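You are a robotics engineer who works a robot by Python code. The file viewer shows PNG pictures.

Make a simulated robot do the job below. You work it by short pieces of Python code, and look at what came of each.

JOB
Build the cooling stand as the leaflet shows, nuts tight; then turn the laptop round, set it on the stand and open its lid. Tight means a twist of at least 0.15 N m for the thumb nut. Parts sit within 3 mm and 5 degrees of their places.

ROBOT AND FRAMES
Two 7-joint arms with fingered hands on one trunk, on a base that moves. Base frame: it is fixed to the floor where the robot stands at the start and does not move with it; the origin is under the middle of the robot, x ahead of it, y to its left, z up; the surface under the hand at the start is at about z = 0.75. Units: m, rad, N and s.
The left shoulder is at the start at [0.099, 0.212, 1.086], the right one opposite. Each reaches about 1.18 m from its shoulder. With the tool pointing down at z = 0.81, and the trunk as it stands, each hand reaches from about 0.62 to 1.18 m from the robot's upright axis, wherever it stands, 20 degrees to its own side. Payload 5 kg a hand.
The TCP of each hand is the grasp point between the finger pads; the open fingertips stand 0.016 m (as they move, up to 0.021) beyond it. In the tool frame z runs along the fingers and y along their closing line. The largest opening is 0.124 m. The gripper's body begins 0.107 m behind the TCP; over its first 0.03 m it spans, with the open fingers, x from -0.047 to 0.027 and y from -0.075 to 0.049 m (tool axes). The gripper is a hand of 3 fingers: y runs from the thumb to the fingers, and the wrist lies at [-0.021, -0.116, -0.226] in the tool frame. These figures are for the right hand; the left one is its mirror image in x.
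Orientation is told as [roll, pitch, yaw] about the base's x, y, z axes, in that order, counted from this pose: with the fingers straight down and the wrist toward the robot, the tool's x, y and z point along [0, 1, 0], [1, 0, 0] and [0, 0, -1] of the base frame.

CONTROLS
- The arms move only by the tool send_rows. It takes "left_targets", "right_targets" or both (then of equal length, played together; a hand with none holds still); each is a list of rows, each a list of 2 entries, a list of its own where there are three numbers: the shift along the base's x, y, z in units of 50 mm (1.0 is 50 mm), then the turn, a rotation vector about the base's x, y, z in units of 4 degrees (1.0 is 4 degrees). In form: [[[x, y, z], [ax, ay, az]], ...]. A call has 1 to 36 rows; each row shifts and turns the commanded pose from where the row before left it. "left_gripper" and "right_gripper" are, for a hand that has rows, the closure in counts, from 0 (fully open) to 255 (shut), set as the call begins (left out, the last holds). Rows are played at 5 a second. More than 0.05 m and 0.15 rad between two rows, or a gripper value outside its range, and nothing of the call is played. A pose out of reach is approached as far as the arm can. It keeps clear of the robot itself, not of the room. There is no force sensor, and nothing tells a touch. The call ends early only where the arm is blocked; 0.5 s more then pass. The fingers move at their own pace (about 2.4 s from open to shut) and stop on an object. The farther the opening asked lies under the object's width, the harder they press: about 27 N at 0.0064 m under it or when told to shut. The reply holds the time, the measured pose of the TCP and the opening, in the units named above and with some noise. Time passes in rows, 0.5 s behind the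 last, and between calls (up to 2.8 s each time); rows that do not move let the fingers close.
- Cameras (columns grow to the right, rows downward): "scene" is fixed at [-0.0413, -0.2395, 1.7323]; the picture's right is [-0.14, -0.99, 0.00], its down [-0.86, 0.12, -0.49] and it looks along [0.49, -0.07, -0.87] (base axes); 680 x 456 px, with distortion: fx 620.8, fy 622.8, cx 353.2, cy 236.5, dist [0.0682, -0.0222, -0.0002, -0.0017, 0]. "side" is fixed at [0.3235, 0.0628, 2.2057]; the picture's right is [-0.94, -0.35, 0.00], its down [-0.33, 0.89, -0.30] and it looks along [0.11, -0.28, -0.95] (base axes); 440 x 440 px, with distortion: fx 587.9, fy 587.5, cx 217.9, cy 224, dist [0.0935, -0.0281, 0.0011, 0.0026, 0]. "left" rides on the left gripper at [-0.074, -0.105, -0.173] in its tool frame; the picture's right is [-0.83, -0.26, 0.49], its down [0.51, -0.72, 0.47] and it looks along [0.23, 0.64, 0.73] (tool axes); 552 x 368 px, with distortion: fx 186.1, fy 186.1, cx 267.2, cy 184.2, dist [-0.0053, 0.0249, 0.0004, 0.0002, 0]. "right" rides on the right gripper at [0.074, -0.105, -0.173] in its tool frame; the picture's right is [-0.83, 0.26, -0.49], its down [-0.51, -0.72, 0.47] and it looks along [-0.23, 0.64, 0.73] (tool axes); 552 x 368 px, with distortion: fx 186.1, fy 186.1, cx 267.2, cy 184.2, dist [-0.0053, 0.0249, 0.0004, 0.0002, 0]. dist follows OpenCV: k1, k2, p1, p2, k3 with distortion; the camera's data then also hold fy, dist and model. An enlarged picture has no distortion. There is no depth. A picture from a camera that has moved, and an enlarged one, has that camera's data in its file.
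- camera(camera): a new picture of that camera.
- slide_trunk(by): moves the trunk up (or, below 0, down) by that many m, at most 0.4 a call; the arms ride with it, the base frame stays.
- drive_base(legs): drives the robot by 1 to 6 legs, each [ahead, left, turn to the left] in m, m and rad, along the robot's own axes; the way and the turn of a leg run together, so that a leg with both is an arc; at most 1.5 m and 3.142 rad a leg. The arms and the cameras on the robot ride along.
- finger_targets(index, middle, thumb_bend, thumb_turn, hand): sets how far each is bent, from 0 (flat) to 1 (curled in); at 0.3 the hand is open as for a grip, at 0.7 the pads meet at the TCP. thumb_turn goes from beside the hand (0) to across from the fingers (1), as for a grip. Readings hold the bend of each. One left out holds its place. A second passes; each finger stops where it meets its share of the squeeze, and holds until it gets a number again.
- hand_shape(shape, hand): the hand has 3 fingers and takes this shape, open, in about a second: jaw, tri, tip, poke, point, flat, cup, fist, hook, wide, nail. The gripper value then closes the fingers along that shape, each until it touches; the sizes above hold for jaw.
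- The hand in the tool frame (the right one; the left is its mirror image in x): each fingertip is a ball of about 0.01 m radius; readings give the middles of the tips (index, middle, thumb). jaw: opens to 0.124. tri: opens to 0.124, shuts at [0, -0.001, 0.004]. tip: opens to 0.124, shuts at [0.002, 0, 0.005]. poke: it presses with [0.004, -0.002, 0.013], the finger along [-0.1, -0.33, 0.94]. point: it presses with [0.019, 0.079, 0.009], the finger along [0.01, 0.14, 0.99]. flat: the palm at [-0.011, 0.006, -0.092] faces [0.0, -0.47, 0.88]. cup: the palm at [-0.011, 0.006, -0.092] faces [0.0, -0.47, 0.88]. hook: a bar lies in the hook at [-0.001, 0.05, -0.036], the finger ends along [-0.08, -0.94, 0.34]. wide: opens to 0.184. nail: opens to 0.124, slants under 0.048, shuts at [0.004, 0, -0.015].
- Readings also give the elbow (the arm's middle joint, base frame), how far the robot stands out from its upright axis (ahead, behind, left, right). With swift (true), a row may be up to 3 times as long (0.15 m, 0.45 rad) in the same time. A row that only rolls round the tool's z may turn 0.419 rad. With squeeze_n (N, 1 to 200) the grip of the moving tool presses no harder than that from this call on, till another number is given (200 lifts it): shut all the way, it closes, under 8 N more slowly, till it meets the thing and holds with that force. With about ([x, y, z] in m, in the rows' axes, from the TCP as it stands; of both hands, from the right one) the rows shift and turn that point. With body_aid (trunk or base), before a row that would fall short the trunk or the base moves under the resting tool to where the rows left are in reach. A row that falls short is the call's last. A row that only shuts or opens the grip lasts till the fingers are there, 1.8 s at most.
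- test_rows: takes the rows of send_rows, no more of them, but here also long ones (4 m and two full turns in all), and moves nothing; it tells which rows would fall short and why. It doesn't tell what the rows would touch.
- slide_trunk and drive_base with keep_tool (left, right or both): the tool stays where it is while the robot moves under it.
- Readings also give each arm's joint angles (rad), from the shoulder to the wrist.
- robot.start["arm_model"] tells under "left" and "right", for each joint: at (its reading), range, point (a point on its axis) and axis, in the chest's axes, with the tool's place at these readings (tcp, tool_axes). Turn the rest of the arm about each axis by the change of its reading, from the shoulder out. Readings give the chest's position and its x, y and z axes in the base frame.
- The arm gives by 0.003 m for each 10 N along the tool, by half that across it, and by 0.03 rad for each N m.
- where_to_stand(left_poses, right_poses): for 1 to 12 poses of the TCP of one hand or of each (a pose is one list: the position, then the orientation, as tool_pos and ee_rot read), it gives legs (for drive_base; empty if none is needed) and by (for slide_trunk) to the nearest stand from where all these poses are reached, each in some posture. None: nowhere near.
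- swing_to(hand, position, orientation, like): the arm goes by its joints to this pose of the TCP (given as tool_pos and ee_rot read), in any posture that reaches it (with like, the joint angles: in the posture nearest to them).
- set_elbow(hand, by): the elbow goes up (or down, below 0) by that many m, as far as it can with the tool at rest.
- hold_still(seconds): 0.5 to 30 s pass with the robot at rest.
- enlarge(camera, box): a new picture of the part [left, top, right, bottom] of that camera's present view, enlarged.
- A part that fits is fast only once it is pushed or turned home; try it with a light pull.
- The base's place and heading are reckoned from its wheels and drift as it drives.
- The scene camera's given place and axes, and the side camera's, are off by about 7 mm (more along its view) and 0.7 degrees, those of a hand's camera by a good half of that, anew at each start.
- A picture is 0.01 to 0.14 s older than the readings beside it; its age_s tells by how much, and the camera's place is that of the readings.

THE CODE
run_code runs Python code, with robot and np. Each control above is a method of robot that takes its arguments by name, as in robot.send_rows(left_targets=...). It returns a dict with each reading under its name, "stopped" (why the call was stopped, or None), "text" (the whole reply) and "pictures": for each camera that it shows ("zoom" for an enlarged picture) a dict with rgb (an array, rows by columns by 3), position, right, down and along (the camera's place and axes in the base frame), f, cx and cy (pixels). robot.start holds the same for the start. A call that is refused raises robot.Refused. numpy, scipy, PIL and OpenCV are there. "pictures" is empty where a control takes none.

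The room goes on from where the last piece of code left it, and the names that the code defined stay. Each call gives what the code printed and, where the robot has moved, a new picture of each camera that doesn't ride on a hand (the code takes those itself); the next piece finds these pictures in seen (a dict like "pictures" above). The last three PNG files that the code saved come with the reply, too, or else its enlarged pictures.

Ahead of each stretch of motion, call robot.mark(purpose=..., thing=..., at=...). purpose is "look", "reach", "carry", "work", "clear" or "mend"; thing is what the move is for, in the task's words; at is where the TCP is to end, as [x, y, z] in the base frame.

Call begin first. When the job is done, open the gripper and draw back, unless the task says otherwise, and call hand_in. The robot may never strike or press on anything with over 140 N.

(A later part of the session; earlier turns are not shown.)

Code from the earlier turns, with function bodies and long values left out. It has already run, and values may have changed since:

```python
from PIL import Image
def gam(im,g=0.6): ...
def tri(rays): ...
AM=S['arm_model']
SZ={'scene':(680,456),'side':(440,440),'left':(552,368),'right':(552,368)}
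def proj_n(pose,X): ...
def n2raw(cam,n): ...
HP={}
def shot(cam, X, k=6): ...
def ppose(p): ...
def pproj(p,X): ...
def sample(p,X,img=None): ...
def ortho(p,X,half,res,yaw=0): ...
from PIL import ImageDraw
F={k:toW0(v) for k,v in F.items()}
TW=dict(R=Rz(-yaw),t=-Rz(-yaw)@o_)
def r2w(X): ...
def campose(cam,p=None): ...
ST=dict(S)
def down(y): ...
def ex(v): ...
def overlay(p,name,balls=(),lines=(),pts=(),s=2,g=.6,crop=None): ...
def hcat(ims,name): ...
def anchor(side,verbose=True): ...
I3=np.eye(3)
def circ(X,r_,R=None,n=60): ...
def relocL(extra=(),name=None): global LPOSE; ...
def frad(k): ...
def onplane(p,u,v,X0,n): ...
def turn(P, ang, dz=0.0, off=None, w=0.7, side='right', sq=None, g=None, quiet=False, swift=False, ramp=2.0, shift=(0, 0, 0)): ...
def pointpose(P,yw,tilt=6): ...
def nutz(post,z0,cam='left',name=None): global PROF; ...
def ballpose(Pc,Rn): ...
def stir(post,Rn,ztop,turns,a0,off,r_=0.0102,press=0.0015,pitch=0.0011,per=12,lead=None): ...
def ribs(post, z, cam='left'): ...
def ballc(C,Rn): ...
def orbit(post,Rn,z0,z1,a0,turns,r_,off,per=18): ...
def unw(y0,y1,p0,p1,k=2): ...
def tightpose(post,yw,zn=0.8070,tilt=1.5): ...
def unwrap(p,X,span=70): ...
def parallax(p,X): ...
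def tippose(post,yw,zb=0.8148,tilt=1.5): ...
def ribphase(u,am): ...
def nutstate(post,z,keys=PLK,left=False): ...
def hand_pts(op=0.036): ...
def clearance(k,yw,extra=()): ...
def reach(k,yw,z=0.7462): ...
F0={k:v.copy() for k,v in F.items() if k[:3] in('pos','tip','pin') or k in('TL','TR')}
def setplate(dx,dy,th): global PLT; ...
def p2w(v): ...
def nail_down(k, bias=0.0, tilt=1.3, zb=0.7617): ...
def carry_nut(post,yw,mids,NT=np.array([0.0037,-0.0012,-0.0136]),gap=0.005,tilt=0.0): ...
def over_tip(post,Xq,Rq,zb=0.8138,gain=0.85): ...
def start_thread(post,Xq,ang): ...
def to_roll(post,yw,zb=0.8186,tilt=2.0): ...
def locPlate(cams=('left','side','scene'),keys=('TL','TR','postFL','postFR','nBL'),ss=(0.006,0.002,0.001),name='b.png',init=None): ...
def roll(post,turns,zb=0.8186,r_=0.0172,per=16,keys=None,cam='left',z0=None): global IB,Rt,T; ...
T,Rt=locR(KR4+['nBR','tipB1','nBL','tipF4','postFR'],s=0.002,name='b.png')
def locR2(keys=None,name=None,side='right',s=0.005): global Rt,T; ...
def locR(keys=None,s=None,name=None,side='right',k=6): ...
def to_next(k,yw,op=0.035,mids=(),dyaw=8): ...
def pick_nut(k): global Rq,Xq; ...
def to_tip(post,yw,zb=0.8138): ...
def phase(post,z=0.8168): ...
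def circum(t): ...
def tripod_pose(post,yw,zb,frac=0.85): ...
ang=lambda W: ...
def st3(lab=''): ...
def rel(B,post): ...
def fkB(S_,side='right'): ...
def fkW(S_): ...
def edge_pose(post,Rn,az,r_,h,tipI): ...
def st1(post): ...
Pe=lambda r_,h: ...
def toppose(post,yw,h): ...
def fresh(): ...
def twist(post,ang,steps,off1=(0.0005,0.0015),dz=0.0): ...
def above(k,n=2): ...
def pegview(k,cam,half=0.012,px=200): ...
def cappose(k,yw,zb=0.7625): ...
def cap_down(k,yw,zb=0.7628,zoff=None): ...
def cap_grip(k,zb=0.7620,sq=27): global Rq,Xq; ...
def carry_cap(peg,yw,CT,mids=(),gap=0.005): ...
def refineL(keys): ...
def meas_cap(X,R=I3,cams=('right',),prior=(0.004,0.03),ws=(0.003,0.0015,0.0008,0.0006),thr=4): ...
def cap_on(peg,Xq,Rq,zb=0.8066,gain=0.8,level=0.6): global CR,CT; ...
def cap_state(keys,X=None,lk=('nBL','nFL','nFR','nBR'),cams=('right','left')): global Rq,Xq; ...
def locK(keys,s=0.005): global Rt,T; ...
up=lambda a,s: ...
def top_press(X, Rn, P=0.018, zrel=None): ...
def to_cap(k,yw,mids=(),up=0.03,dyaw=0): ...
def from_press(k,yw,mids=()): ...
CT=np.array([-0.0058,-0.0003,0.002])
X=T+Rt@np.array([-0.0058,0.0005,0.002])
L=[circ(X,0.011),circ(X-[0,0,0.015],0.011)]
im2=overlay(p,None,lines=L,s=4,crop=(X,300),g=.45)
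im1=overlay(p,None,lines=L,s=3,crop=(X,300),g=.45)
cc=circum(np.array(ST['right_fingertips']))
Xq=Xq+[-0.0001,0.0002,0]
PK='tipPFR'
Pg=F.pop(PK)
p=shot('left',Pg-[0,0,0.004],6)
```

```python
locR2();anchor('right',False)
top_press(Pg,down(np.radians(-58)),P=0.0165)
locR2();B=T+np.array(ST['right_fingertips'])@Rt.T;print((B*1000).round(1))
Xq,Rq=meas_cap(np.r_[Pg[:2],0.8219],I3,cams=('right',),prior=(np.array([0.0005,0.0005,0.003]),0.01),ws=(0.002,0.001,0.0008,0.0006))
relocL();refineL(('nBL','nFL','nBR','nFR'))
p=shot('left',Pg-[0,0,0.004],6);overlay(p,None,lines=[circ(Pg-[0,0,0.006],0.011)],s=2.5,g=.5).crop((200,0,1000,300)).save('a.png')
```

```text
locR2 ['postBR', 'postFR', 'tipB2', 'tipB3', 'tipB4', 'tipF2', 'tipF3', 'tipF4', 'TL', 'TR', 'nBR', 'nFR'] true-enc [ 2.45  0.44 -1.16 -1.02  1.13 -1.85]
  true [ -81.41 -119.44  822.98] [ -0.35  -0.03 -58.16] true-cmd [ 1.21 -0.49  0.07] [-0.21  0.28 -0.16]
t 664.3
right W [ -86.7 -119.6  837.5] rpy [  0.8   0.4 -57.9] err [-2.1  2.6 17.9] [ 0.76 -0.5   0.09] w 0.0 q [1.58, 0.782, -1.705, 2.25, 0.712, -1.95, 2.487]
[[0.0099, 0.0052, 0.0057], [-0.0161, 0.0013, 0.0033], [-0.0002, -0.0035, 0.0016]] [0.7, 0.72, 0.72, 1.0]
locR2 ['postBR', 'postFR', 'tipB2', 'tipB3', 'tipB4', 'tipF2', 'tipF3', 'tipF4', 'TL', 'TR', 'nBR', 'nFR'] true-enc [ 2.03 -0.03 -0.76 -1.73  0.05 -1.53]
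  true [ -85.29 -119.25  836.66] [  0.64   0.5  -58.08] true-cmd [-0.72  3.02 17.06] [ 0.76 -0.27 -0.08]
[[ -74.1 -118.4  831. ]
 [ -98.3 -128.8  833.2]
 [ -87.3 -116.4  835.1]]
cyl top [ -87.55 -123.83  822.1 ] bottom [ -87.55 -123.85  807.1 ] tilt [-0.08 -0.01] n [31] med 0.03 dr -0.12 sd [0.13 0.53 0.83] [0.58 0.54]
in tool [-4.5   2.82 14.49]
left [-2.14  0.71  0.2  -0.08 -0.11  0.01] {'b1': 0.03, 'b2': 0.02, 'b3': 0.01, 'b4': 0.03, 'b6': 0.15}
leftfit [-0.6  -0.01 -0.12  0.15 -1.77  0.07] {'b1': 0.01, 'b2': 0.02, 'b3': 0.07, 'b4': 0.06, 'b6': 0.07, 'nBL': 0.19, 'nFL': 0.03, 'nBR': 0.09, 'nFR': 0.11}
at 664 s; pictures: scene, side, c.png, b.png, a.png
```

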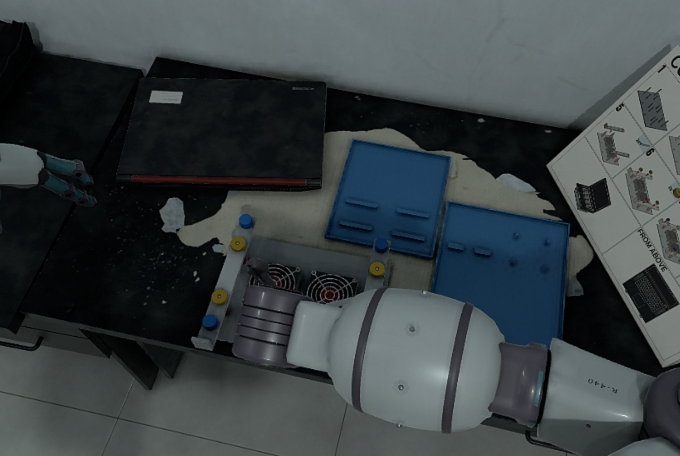

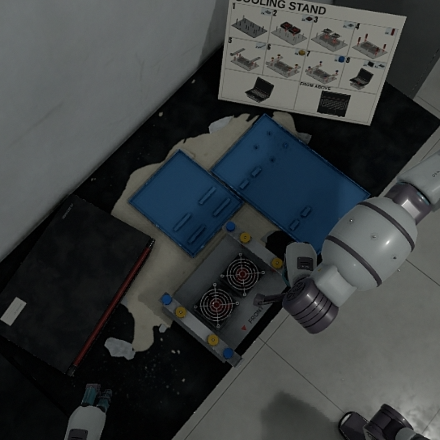

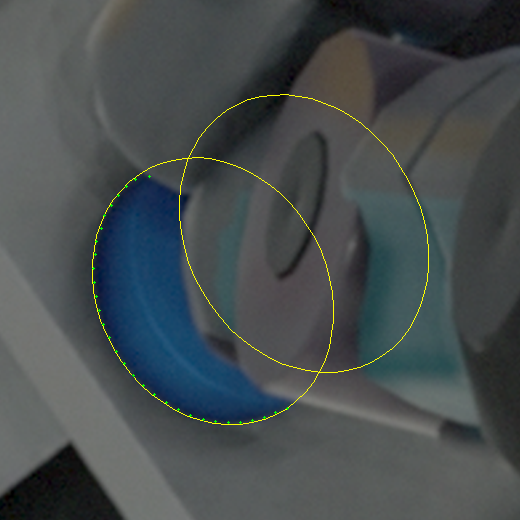

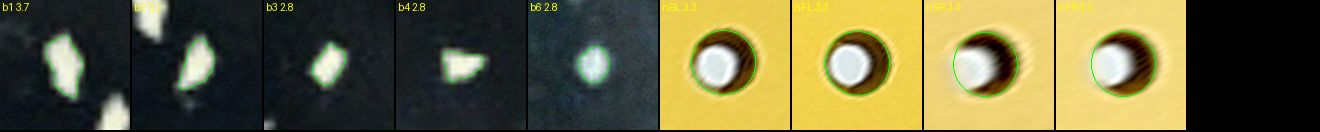

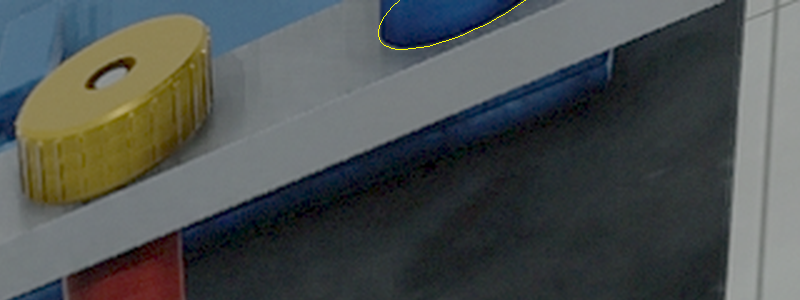

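```python
LC=np.array([0.314,0.238,0.76])
p1=shot('scene',LC,2.2);p2=shot('side',LC,2.2)
hcat([overlay(p1,None,s=1.4,g=.45),overlay(p2,None,s=1.5,g=.45)],'a.png')
p=shot('left',np.array([0.2,0.25,0.76]),2.2)
overlay(p,None,s=3,g=.45).save('b.png')
r=robot.camera(camera='left');Image.fromarray(gam(np.asarray(r['pictures']['left']['rgb']),0.5)).resize((1104,736)).save('c.png')
```

```text
at 664 s; pictures: a.png, b.png, c.png
```

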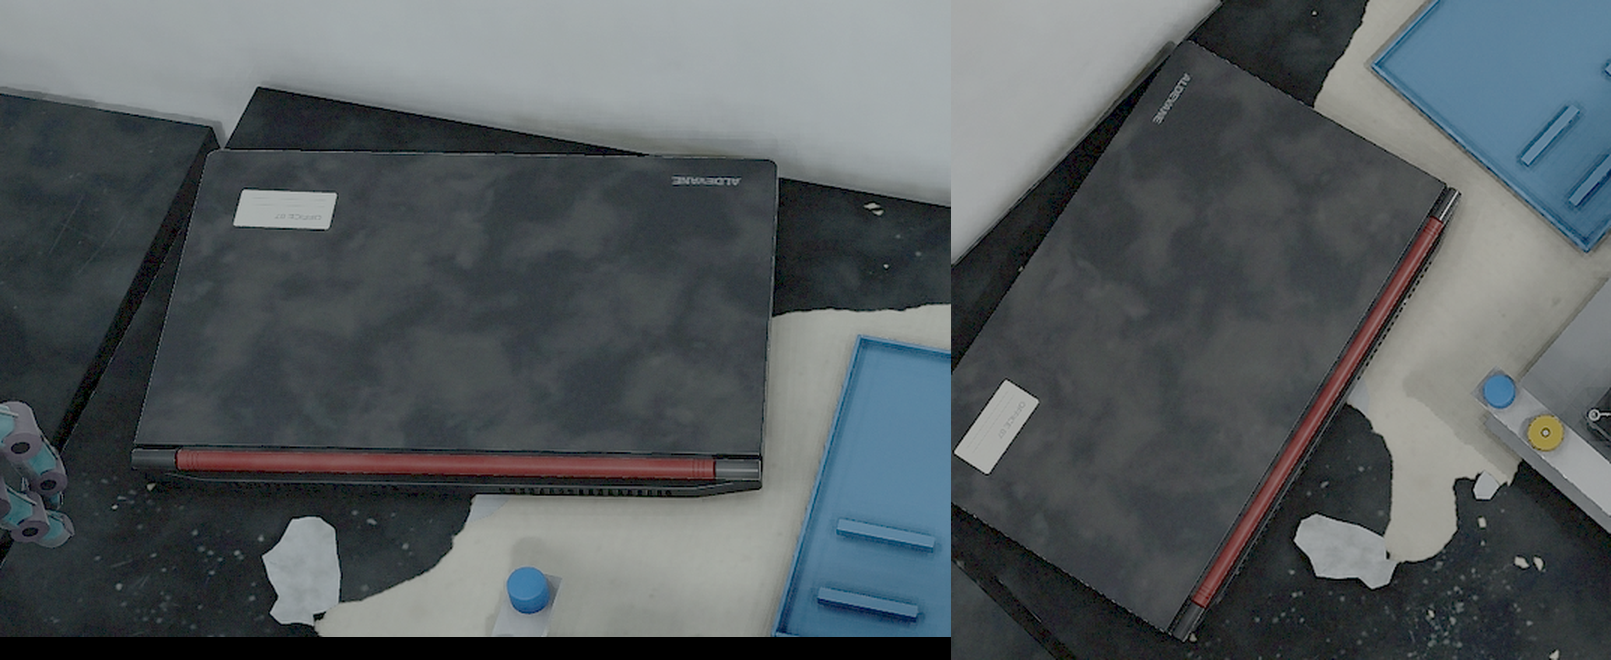

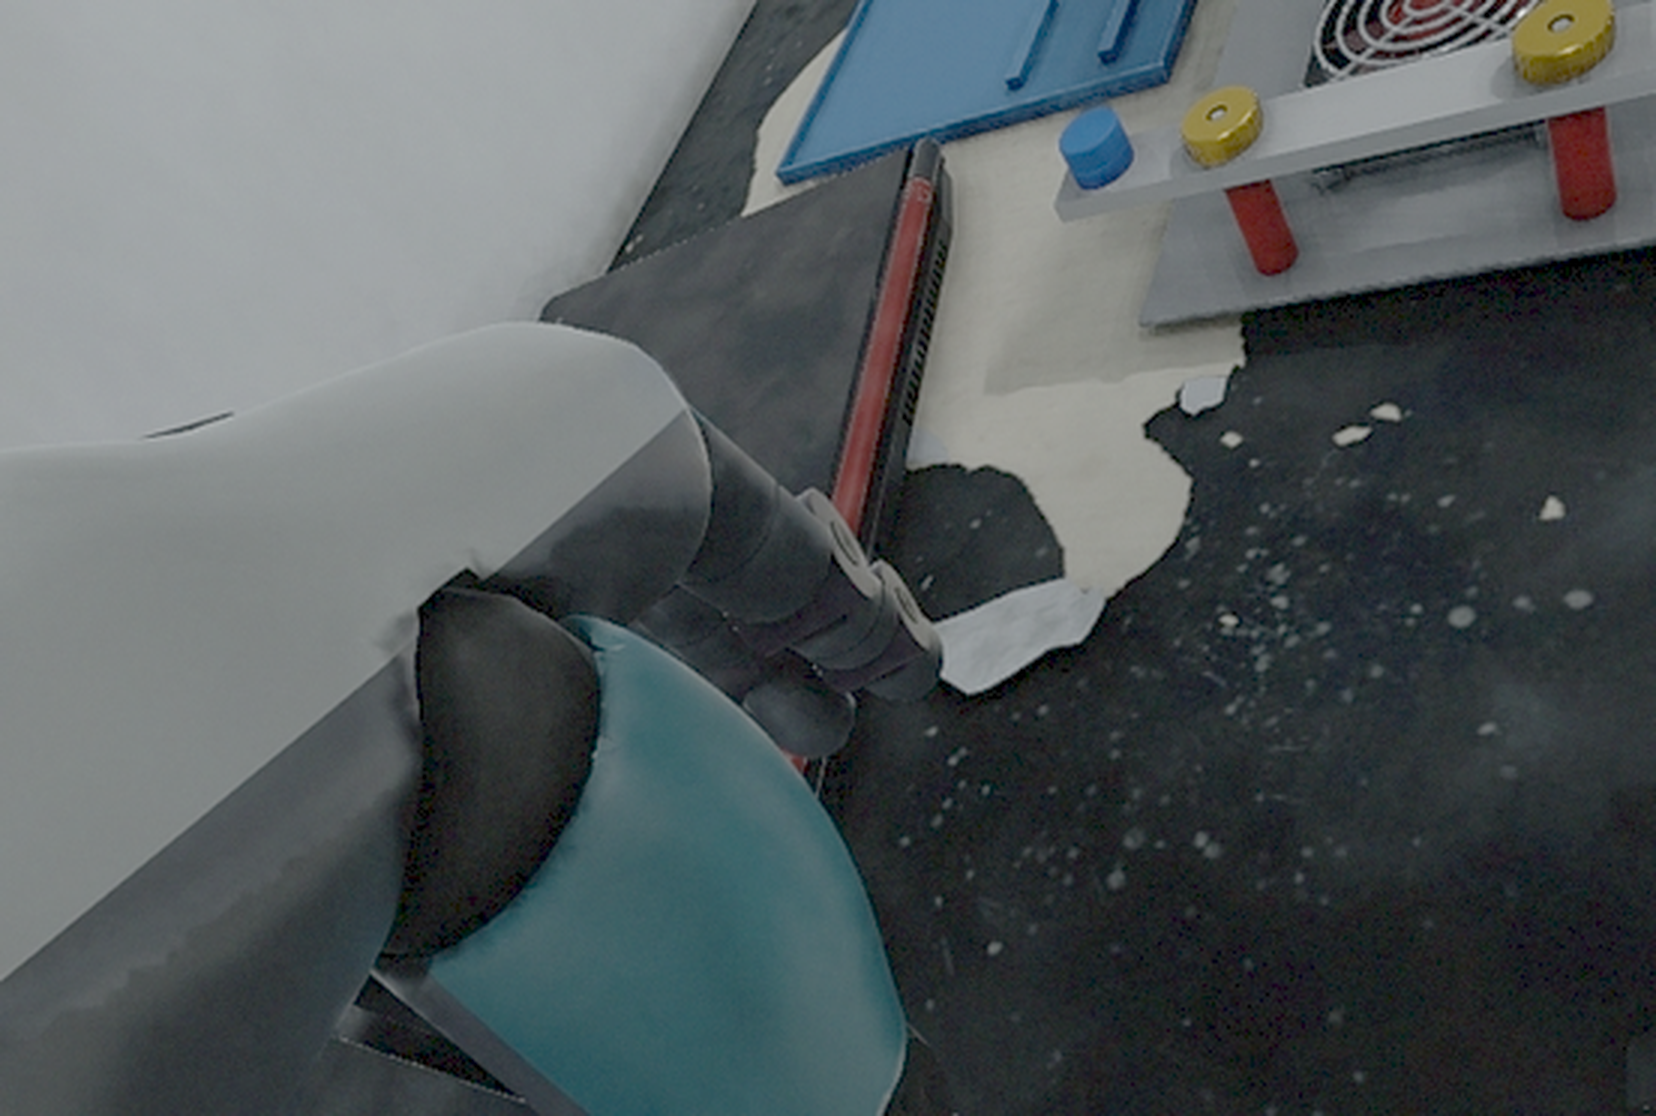

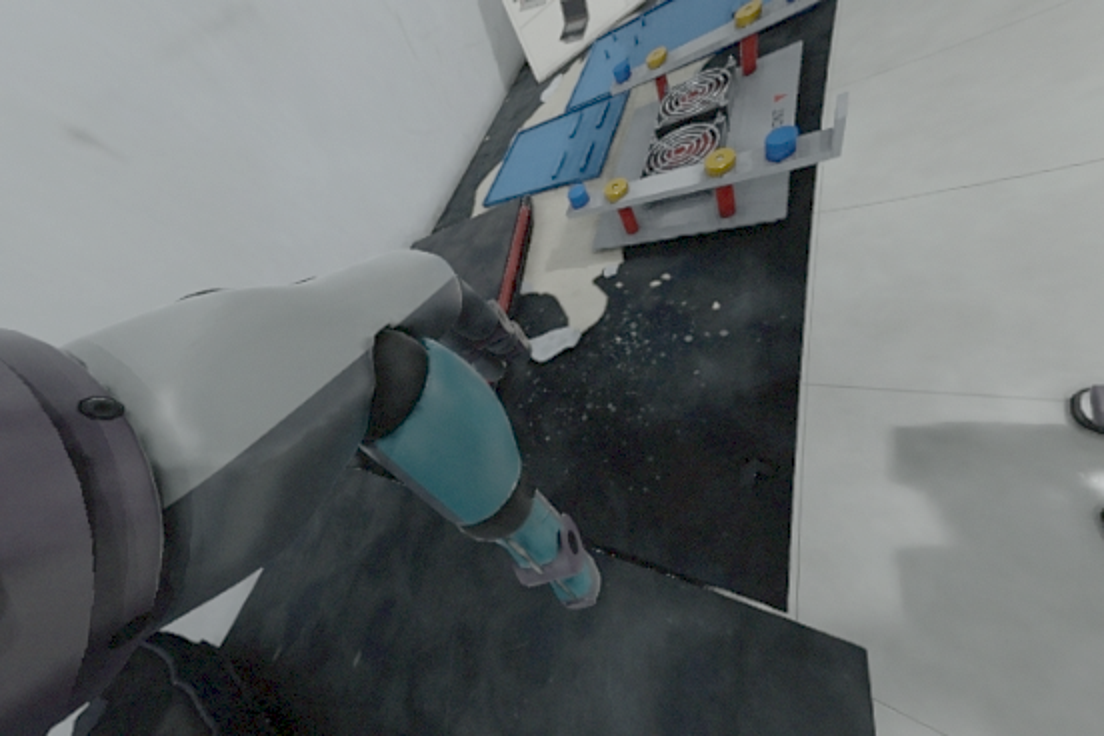

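```python
def crop(cam,X,half,px=300,g=.4,lines=()):
    p=shot(cam,X,6);sc=np.linalg.norm(pproj(p,X+0.001*ppose(p)[1][:,0])-pproj(p,X))/0.001;s=px/(half*sc)
    im=overlay(p,None,lines=list(lines),s=s,g=g);x,y=(pproj(p,X)+.5)*s
    return im.crop((int(x-px),int(y-px),int(x+px),int(y+px)))
locR2()
HL=np.array([0.152,0.400,0.765]);HR=np.array([0.222,0.022,0.765]);FRc=np.array([0.480,0.078,0.765]);FLc=np.array([0.403,0.450,0.765])
hcat([crop('scene',HL+[0,-0.02,0],0.045),crop('scene',HR+[0,0.02,0],0.045),crop('left',HR+[0,0.02,0],0.05)],'a.png')
ims=[]
for X in (HR,(HR+FRc)/2,FRc):
    po=campose('right',HP['right']);print(n2raw('right',proj_n(po,X)))
r=robot.camera(camera='right');Image.fromarray(gam(np.asarray(r['pictures']['right']['rgb']),0.5)).resize((1104,736)).save('c.png')
hcat([crop('side',HL+[0,-0.02,0],0.05),crop('side',HR+[0,0.02,0],0.05),crop('scene',FRc+[-0.02,0,0],0.05)],'b.png')
```

```text
locR2 ['postBR', 'postFR', 'tipB2', 'tipB3', 'tipB4', 'tipF2', 'tipF3', 'tipF4', 'TL', 'TR', 'nBR', 'nFR'] true-enc [ 2.03 -0.03 -0.76 -1.73  0.01 -1.51]
  true [ -85.3  -119.25  836.66] [  0.64   0.5  -58.08] true-cmd [-0.73  3.02 17.06] [ 0.76 -0.28 -0.08]
[-7.683  64.3212]
[-187.6557  -79.3242]
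[-577.3796 -380.0157]
at 664 s; pictures: a.png, c.png, b.png
```

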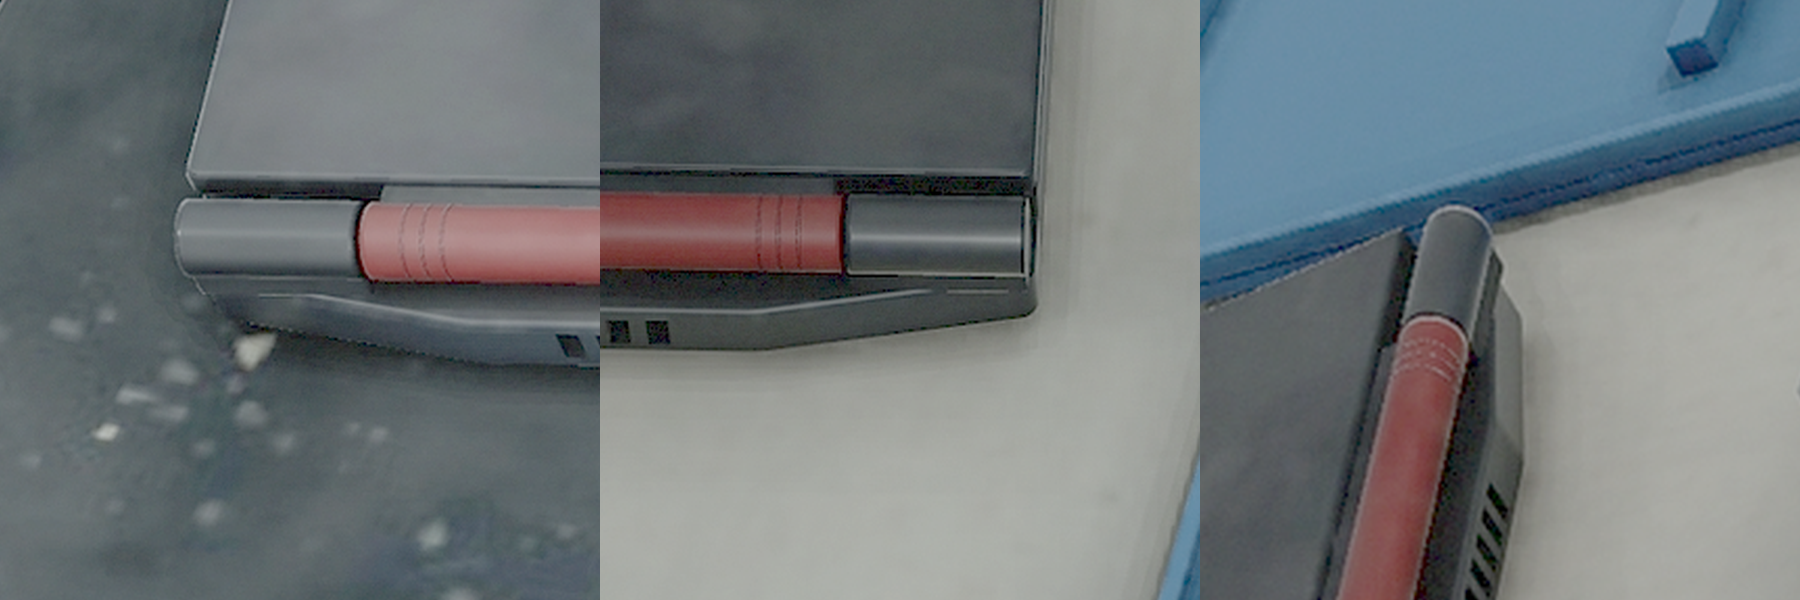

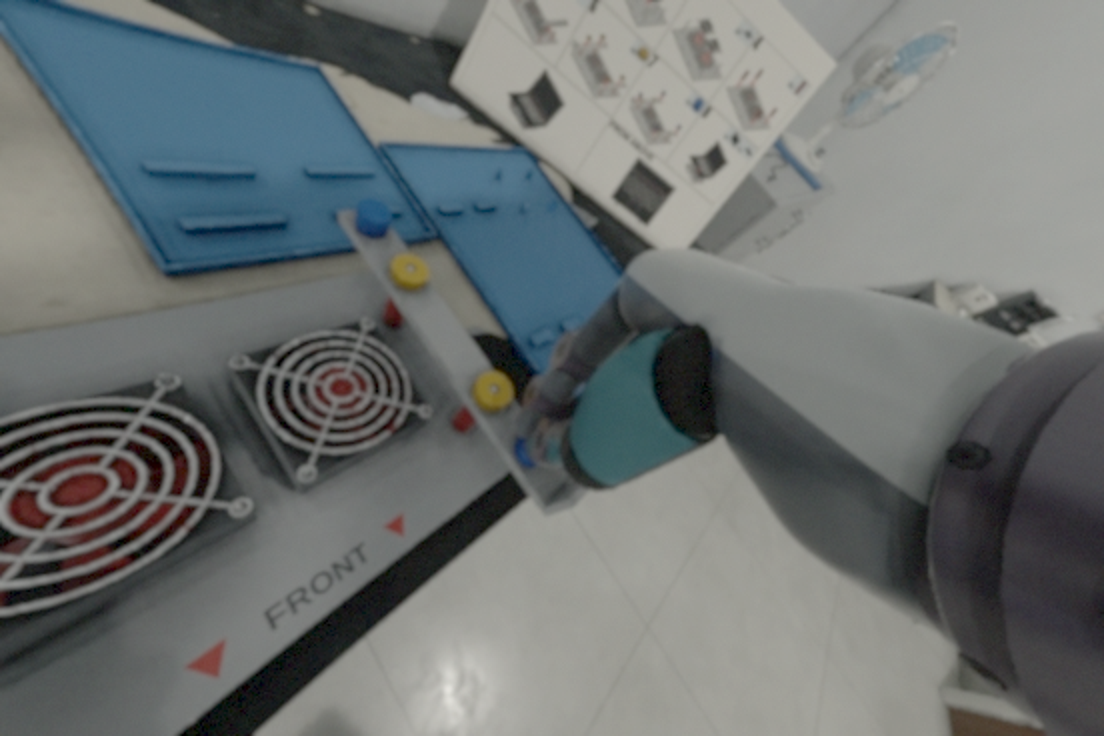

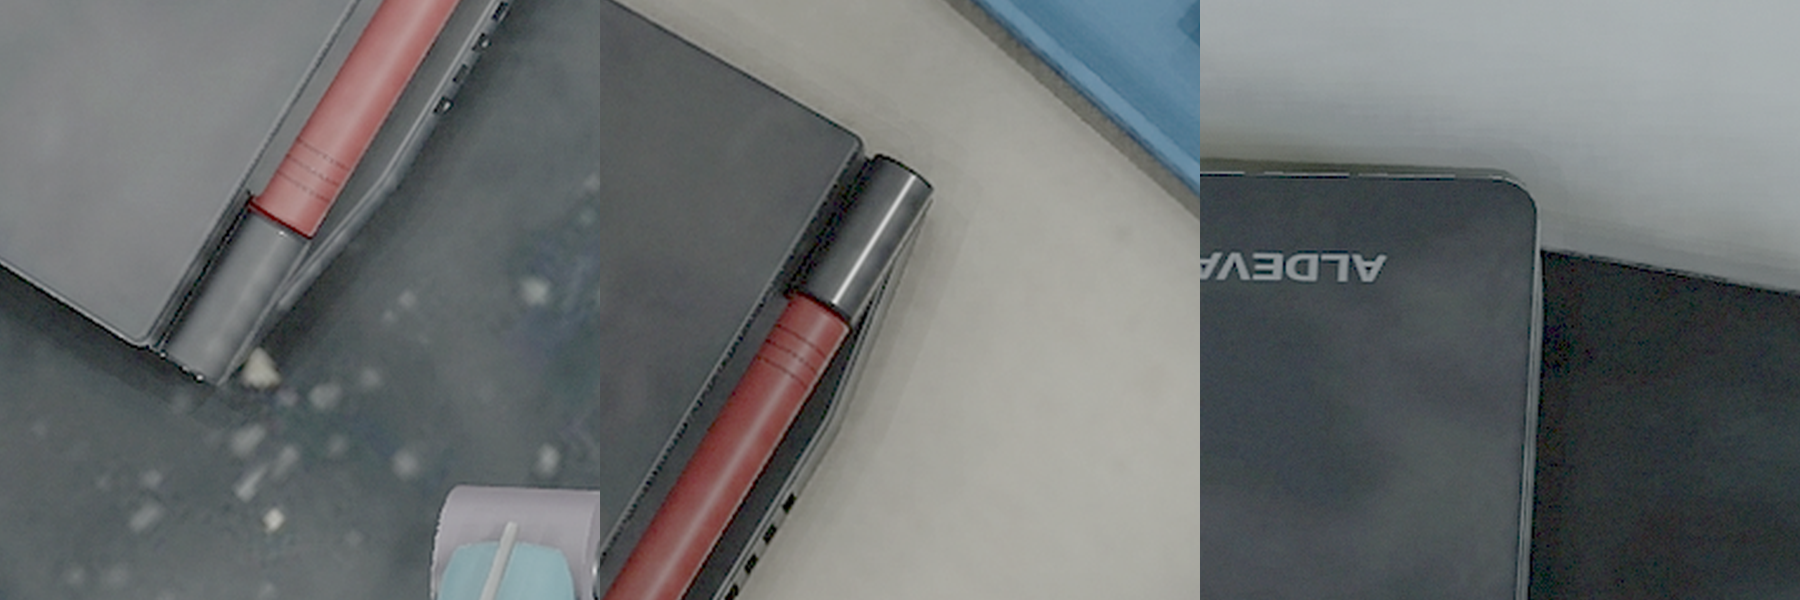

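```python
def orthoim(cam,X,half,res=0.0002,yaw=0,k=None):
    po=campose(cam,HP.get(cam));d=np.linalg.norm(X-po[0]);f={'scene':621,'side':588}.get(cam,186)
    kk=k or float(np.clip(min(SZ[cam])/(2*1.5*half*f/d),1,6))
    p=shot(cam,X,kk);im,G=ortho(p,X,half,res,yaw);return im,G,p
def sticker(cam,X):
    im,G,p=orthoim(cam,X,0.05,0.0002);g=im.mean(2);m=g>(np.percentile(g,95)+np.percentile(g,40))/2
    from scipy.ndimage import label,binary_fill_holes
    lb,n=label(m);k=np.argmax(np.bincount(lb.ravel())[1:])+1;m=binary_fill_holes(lb==k)
    P=G[m];c=P.mean(0);w,v=np.linalg.eigh(np.cov(P[:,:2].T));a=np.degrees(np.arctan2(v[1,0],v[0,0]));a=(a+90)%180-90
    o=ppose(p)[0];d=c-o;return (o,d/np.linalg.norm(d)),a,np.sqrt(12*w)*1000
X=np.array([0.36,0.385,0.772]);out=[sticker(c_,X) for c_ in ('scene','side')]
S_,e=tri([o[0] for o in out]);print('sticker',(S_*1000).round(2),e,[(round(o[1],2),o[2].round(1)) for o in out])
ims=[]
for c_ in ('scene','side'):
    im,G,p=orthoim(c_,np.array([0.33,0.25,S_[2]]),0.27,0.0007)
    I=Image.fromarray(gam(np.clip(im,0,255).astype(np.uint8),0.45));ims.append(I)
hcat(ims,'a.png')
```

```text
sticker [363.65 381.34 773.25] [np.float64(1.1563898423621539e-05), np.float64(1.1563898423670395e-05)] [(np.float64(10.39), array([31.1, 63. ])), (np.float64(10.36), array([31.1, 63.1]))]
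at 664 s; pictures: a.png
```

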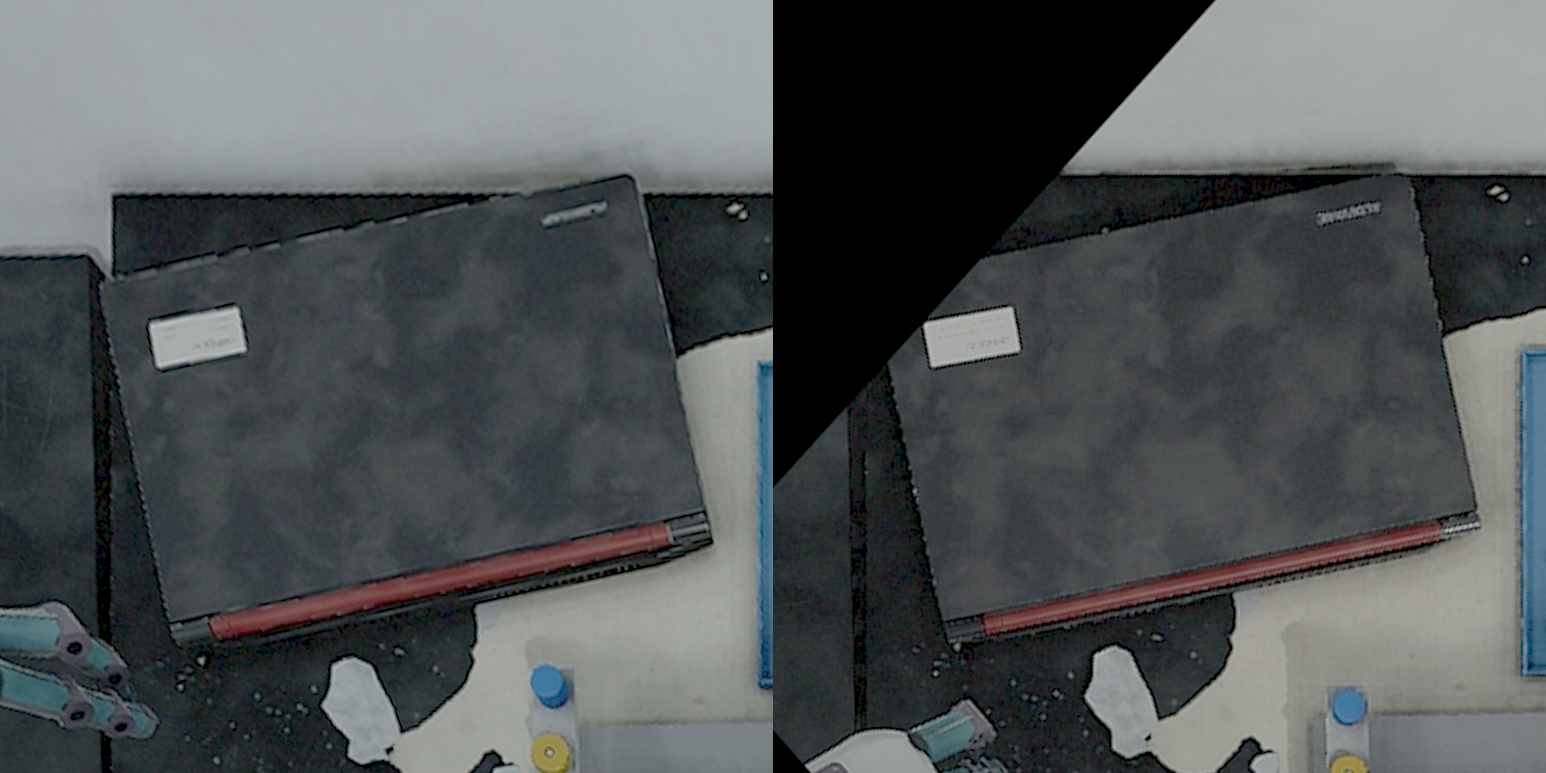

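```python
TH=np.radians(10.38);U=np.array([np.cos(TH),np.sin(TH),0]);V=np.array([-np.sin(TH),np.cos(TH),0]);ZT=0.77325
print(campose('scene',None)[0],campose('side',None)[0])
def uvW(u,v,z=ZT,O=None): return np.r_[S_[:2],0]+u*U+v*V+[0,0,z]
def strip(cam,u,v,axis,half=0.02,z=ZT,w=0.012):
    X=uvW(u,v,z);p=shot(cam,X,6);im,G=ortho(p,X,half,0.0001,TH)
    I=Image.fromarray(gam(np.clip(im,0,255).astype(np.uint8),0.4));d=ImageDraw.Draw(I);n=im.shape[0]//2
    for t in np.arange(-half*1000+5,half*1000,5):
        if axis=='u': d.line([0,n-t*10,10,n-t*10],fill=(0,255,0));d.text((12,n-t*10-5),'%.0f'%(u*1000+t),fill=(0,255,0))
        else: d.line([n-t*10,0,n-t*10,10],fill=(0,255,0));d.text((n-t*10-10,12),'%.0f'%(v*1000+t),fill=(0,255,0))
    return I
hcat([strip('scene',0.05,-0.1,'u'),strip('side',0.05,-0.15,'u'),strip('scene',-0.205,-0.15,'u'),strip('side',-0.205,-0.15,'u')],'a.png')
hcat([strip('scene',-0.12,0.06,'v'),strip('side',-0.12,0.06,'v'),strip('scene',-0.12,-0.325,'v'),strip('side',-0.12,-0.325,'v')],'b.png')
```

```text
[-0.4093 -0.1843  1.7341] [-0.1637  0.2288  2.2039]
at 664 s; pictures: a.png, b.png
```

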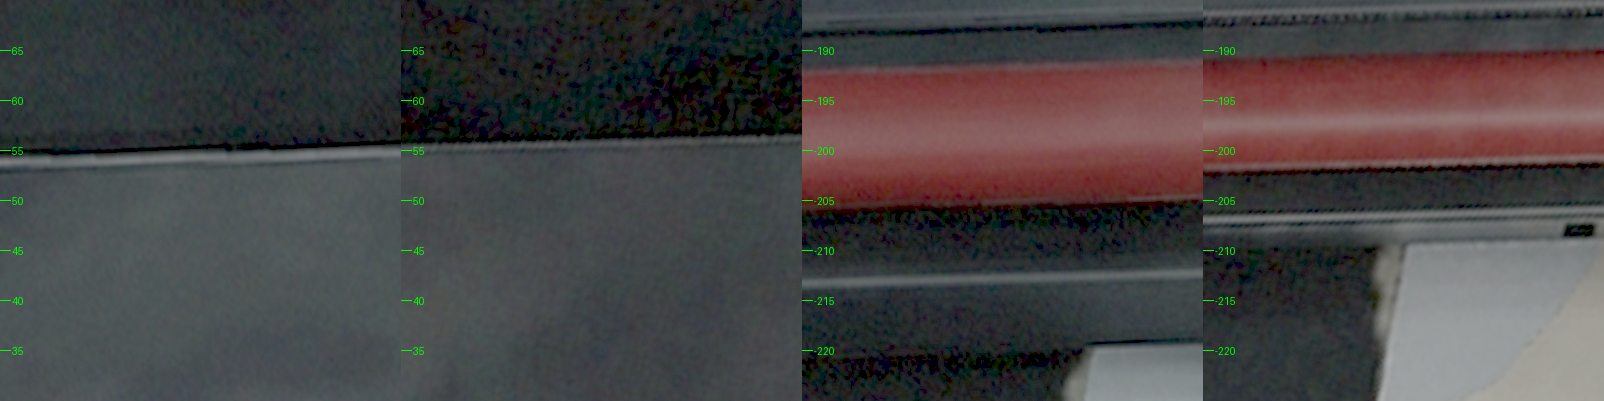

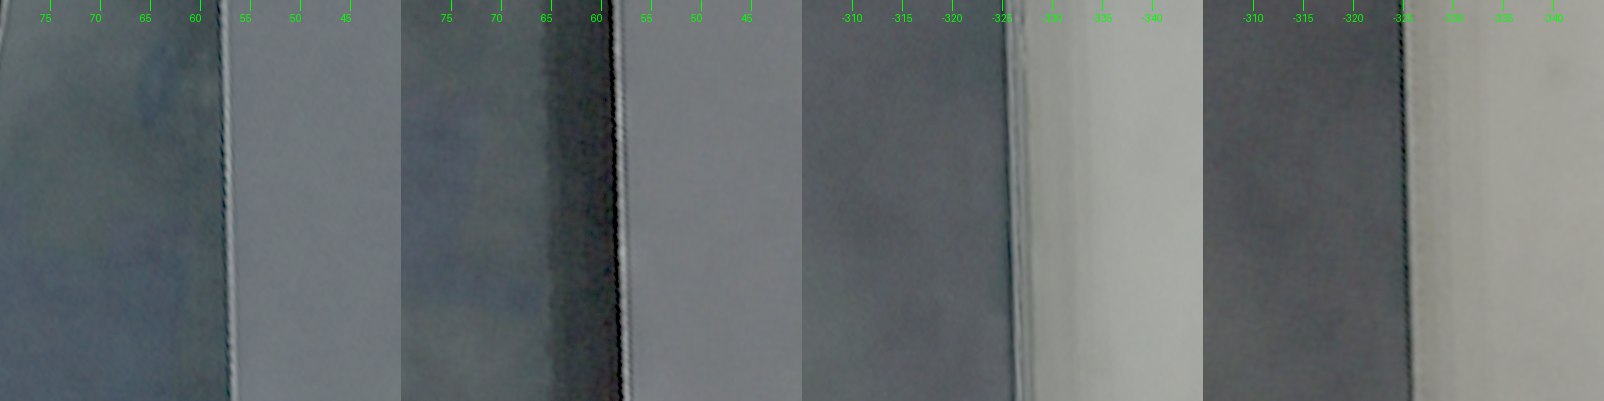

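```python
def profile(p,X,d,L,half=0.008,res=0.0001,nL=120):
    n=np.array([d[1],-d[0],0]);s=np.linspace(-L/2,L/2,nL);t=np.arange(-half,half+1e-9,res)
    G=X[None,None]+s[:,None,None]*d+t[None,:,None]*n
    im=sample(p,G);return t,np.sqrt(np.clip(im,0,None))
def edgeangle(cam,X,ang,L,k=None,span=2.5,half=0.008):
    po=campose(cam,HP.get(cam));dist=np.linalg.norm(X-po[0]);f={'scene':621,'side':588}.get(cam,186)
    p=shot(cam,X,k or float(np.clip(min(SZ[cam])/(1.15*L*f/dist),1,6)));best=[]
    for a in np.arange(-span,span+.01,0.05):
        d=np.array([np.cos(np.radians(ang+a)),np.sin(np.radians(ang+a)),0]);t,im=profile(p,X,d,L,half)
        pr=im.mean(0);best.append(((np.diff(pr,axis=0)**2).sum(),ang+a))
    return max(best)[1],p
for cam in ('scene','side'):
    print(cam,'front',edgeangle(cam,uvW(0.0565,-0.16),101.5,0.26)[0],'bar',edgeangle(cam,uvW(-0.197,-0.14),101.5,0.28,half=0.014)[0],'right',edgeangle(cam,uvW(-0.07,-0.3245),11.5,0.2)[0],'left',edgeangle(cam,uvW(-0.10,0.058),11.5,0.15)[0])
```

```text
scene front 101.89999999999999 bar 101.79999999999998 right 11.79999999999999 left 11.84999999999999
side front 101.79999999999998 bar 101.85 right 11.89999999999999 left 11.84999999999999
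at 664 s; pictures: 3551_zoom.png, 3552_zoom.png, 3553_zoom.png
```

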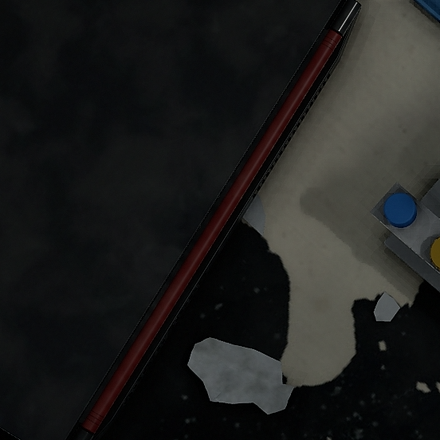

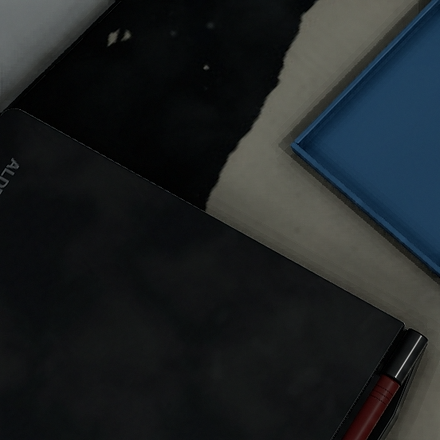

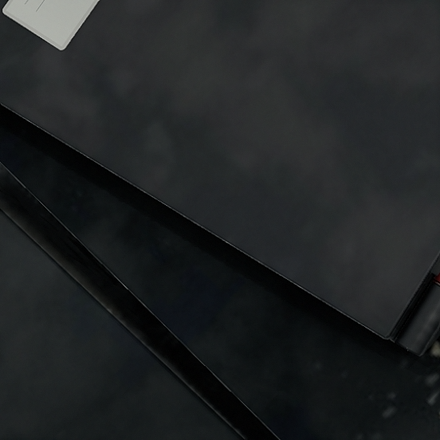

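```python
TH=np.radians(11.85);U=np.array([np.cos(TH),np.sin(TH),0]);V=np.array([-np.sin(TH),np.cos(TH),0])
def avgstrip(cam,X,d,L,lab0,half=0.02,sign=1):
    p=shot(cam,X,6);t,im=profile(p,X,d,L,half,0.00005);pr=im.mean(0)**2
    pr=pr/np.percentile(pr,99)*230;I=Image.fromarray(gam(np.clip(np.repeat(pr[None],70,0),0,255).astype(np.uint8),0.55));dr=ImageDraw.Draw(I)
    for q in np.arange(np.ceil((lab0-half*1000)/2)*2,lab0+half*1000,2):
        x=(q-lab0)*sign*20+half*20000;dr.line([x,0,x,8],fill=(0,255,0));dr.text((x-10,10),'%.0f'%q,fill=(0,255,0))
    return I
rows=[]
for cam in ('scene','side'):
    rows+=[[avgstrip(cam,uvW(0.052,-0.15),V,0.06,52),avgstrip(cam,uvW(-0.204,-0.25),V,0.012,-204)],[avgstrip(cam,uvW(-0.1,0.06),U,0.06,60,sign=-1),avgstrip(cam,uvW(-0.1,-0.322),U,0.06,-322,sign=-1)]]
M=Image.new('RGB',(1610,4*75))
for i,r_ in enumerate(rows):
    for j,I in enumerate(r_): M.paste(I,(j*805,i*75))
M.save('a.png')
# neighbour table edge
ims=[]
for cam in ('scene','side'):
    X=np.array([0.25,0.465,0.7458]);ims.append(avgstrip(cam,X,np.array([1.,0,0]),0.05,465,sign=-1))
X=np.array([0.25,0.465,0.7458]);hcat(ims,'b.png')
```

```text
at 664 s; pictures: a.png, b.png
```

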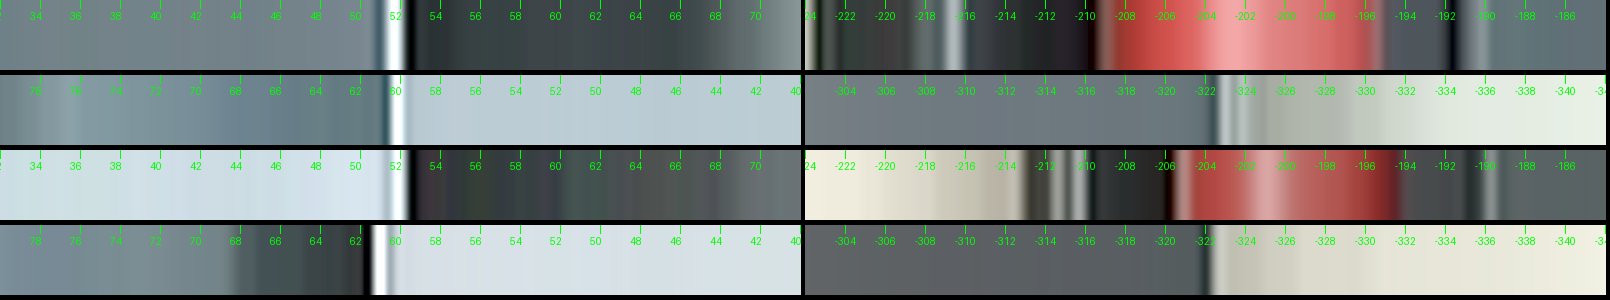

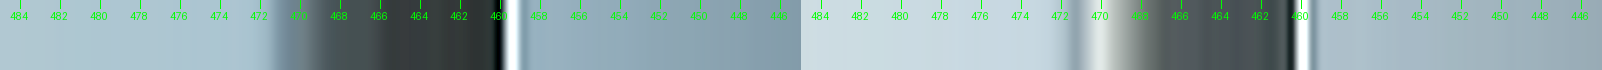

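```python
for k in ('stands out','robot x, y, heading','trunk travel left (down, up)','left_joint angles','left_elbow','right_elbow','left_shape','right_shape'): print(k,ST[k])
C_=np.array(ST['chest axes']).T;print('chest W',r2w(np.array(ST['chest position'])),(TW['R']@C_).round(3))
print(TW, np.array(AM['left']['range']), np.array(AM['right']['range']))
```

```text
stands out [0.698, 0.26, 0.754, 0.603]
robot x, y, heading [-0.1575, 0.0604, -0.354]
trunk travel left (down, up) [-0.474, 0.09]
left_joint angles [1.281, 1.332, -1.159, 1.904, 1.625, -0.784, -0.482]
left_elbow [0.2466, 0.6238, 1.2034]
right_elbow [0.0332, -0.5682, 1.1403]
left_shape jaw
right_shape jaw
chest W [-0.5782  0.056   1.2888] [[ 0.923  0.     0.386]
 [-0.001  1.     0.001]
 [-0.386 -0.001  0.923]]
{'R': array([[ 0.9375, -0.3479, -0.0019],
       [ 0.3479,  0.9375,  0.0005],
       [ 0.0016, -0.0011,  1.    ]]), 't': array([-0.4462,  0.0524, -0.0037])} [[-1.1519  2.9671]
 [-0.4014  2.5656]
 [-2.5656  2.5656]
 [ 0.0349  2.5133]
 [-2.8623  2.8623]
 [-2.0071  2.0071]
 [-3.002   3.002 ]] [[-1.1519  2.9671]
 [-0.4014  2.5656]
 [-2.5656  2.5656]
 [ 0.0349  2.5133]
 [-2.8623  2.8623]
 [-2.0071  2.0071]
 [-3.002   3.002 ]]
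at 664 s; pictures: none, as the robot has not moved
```

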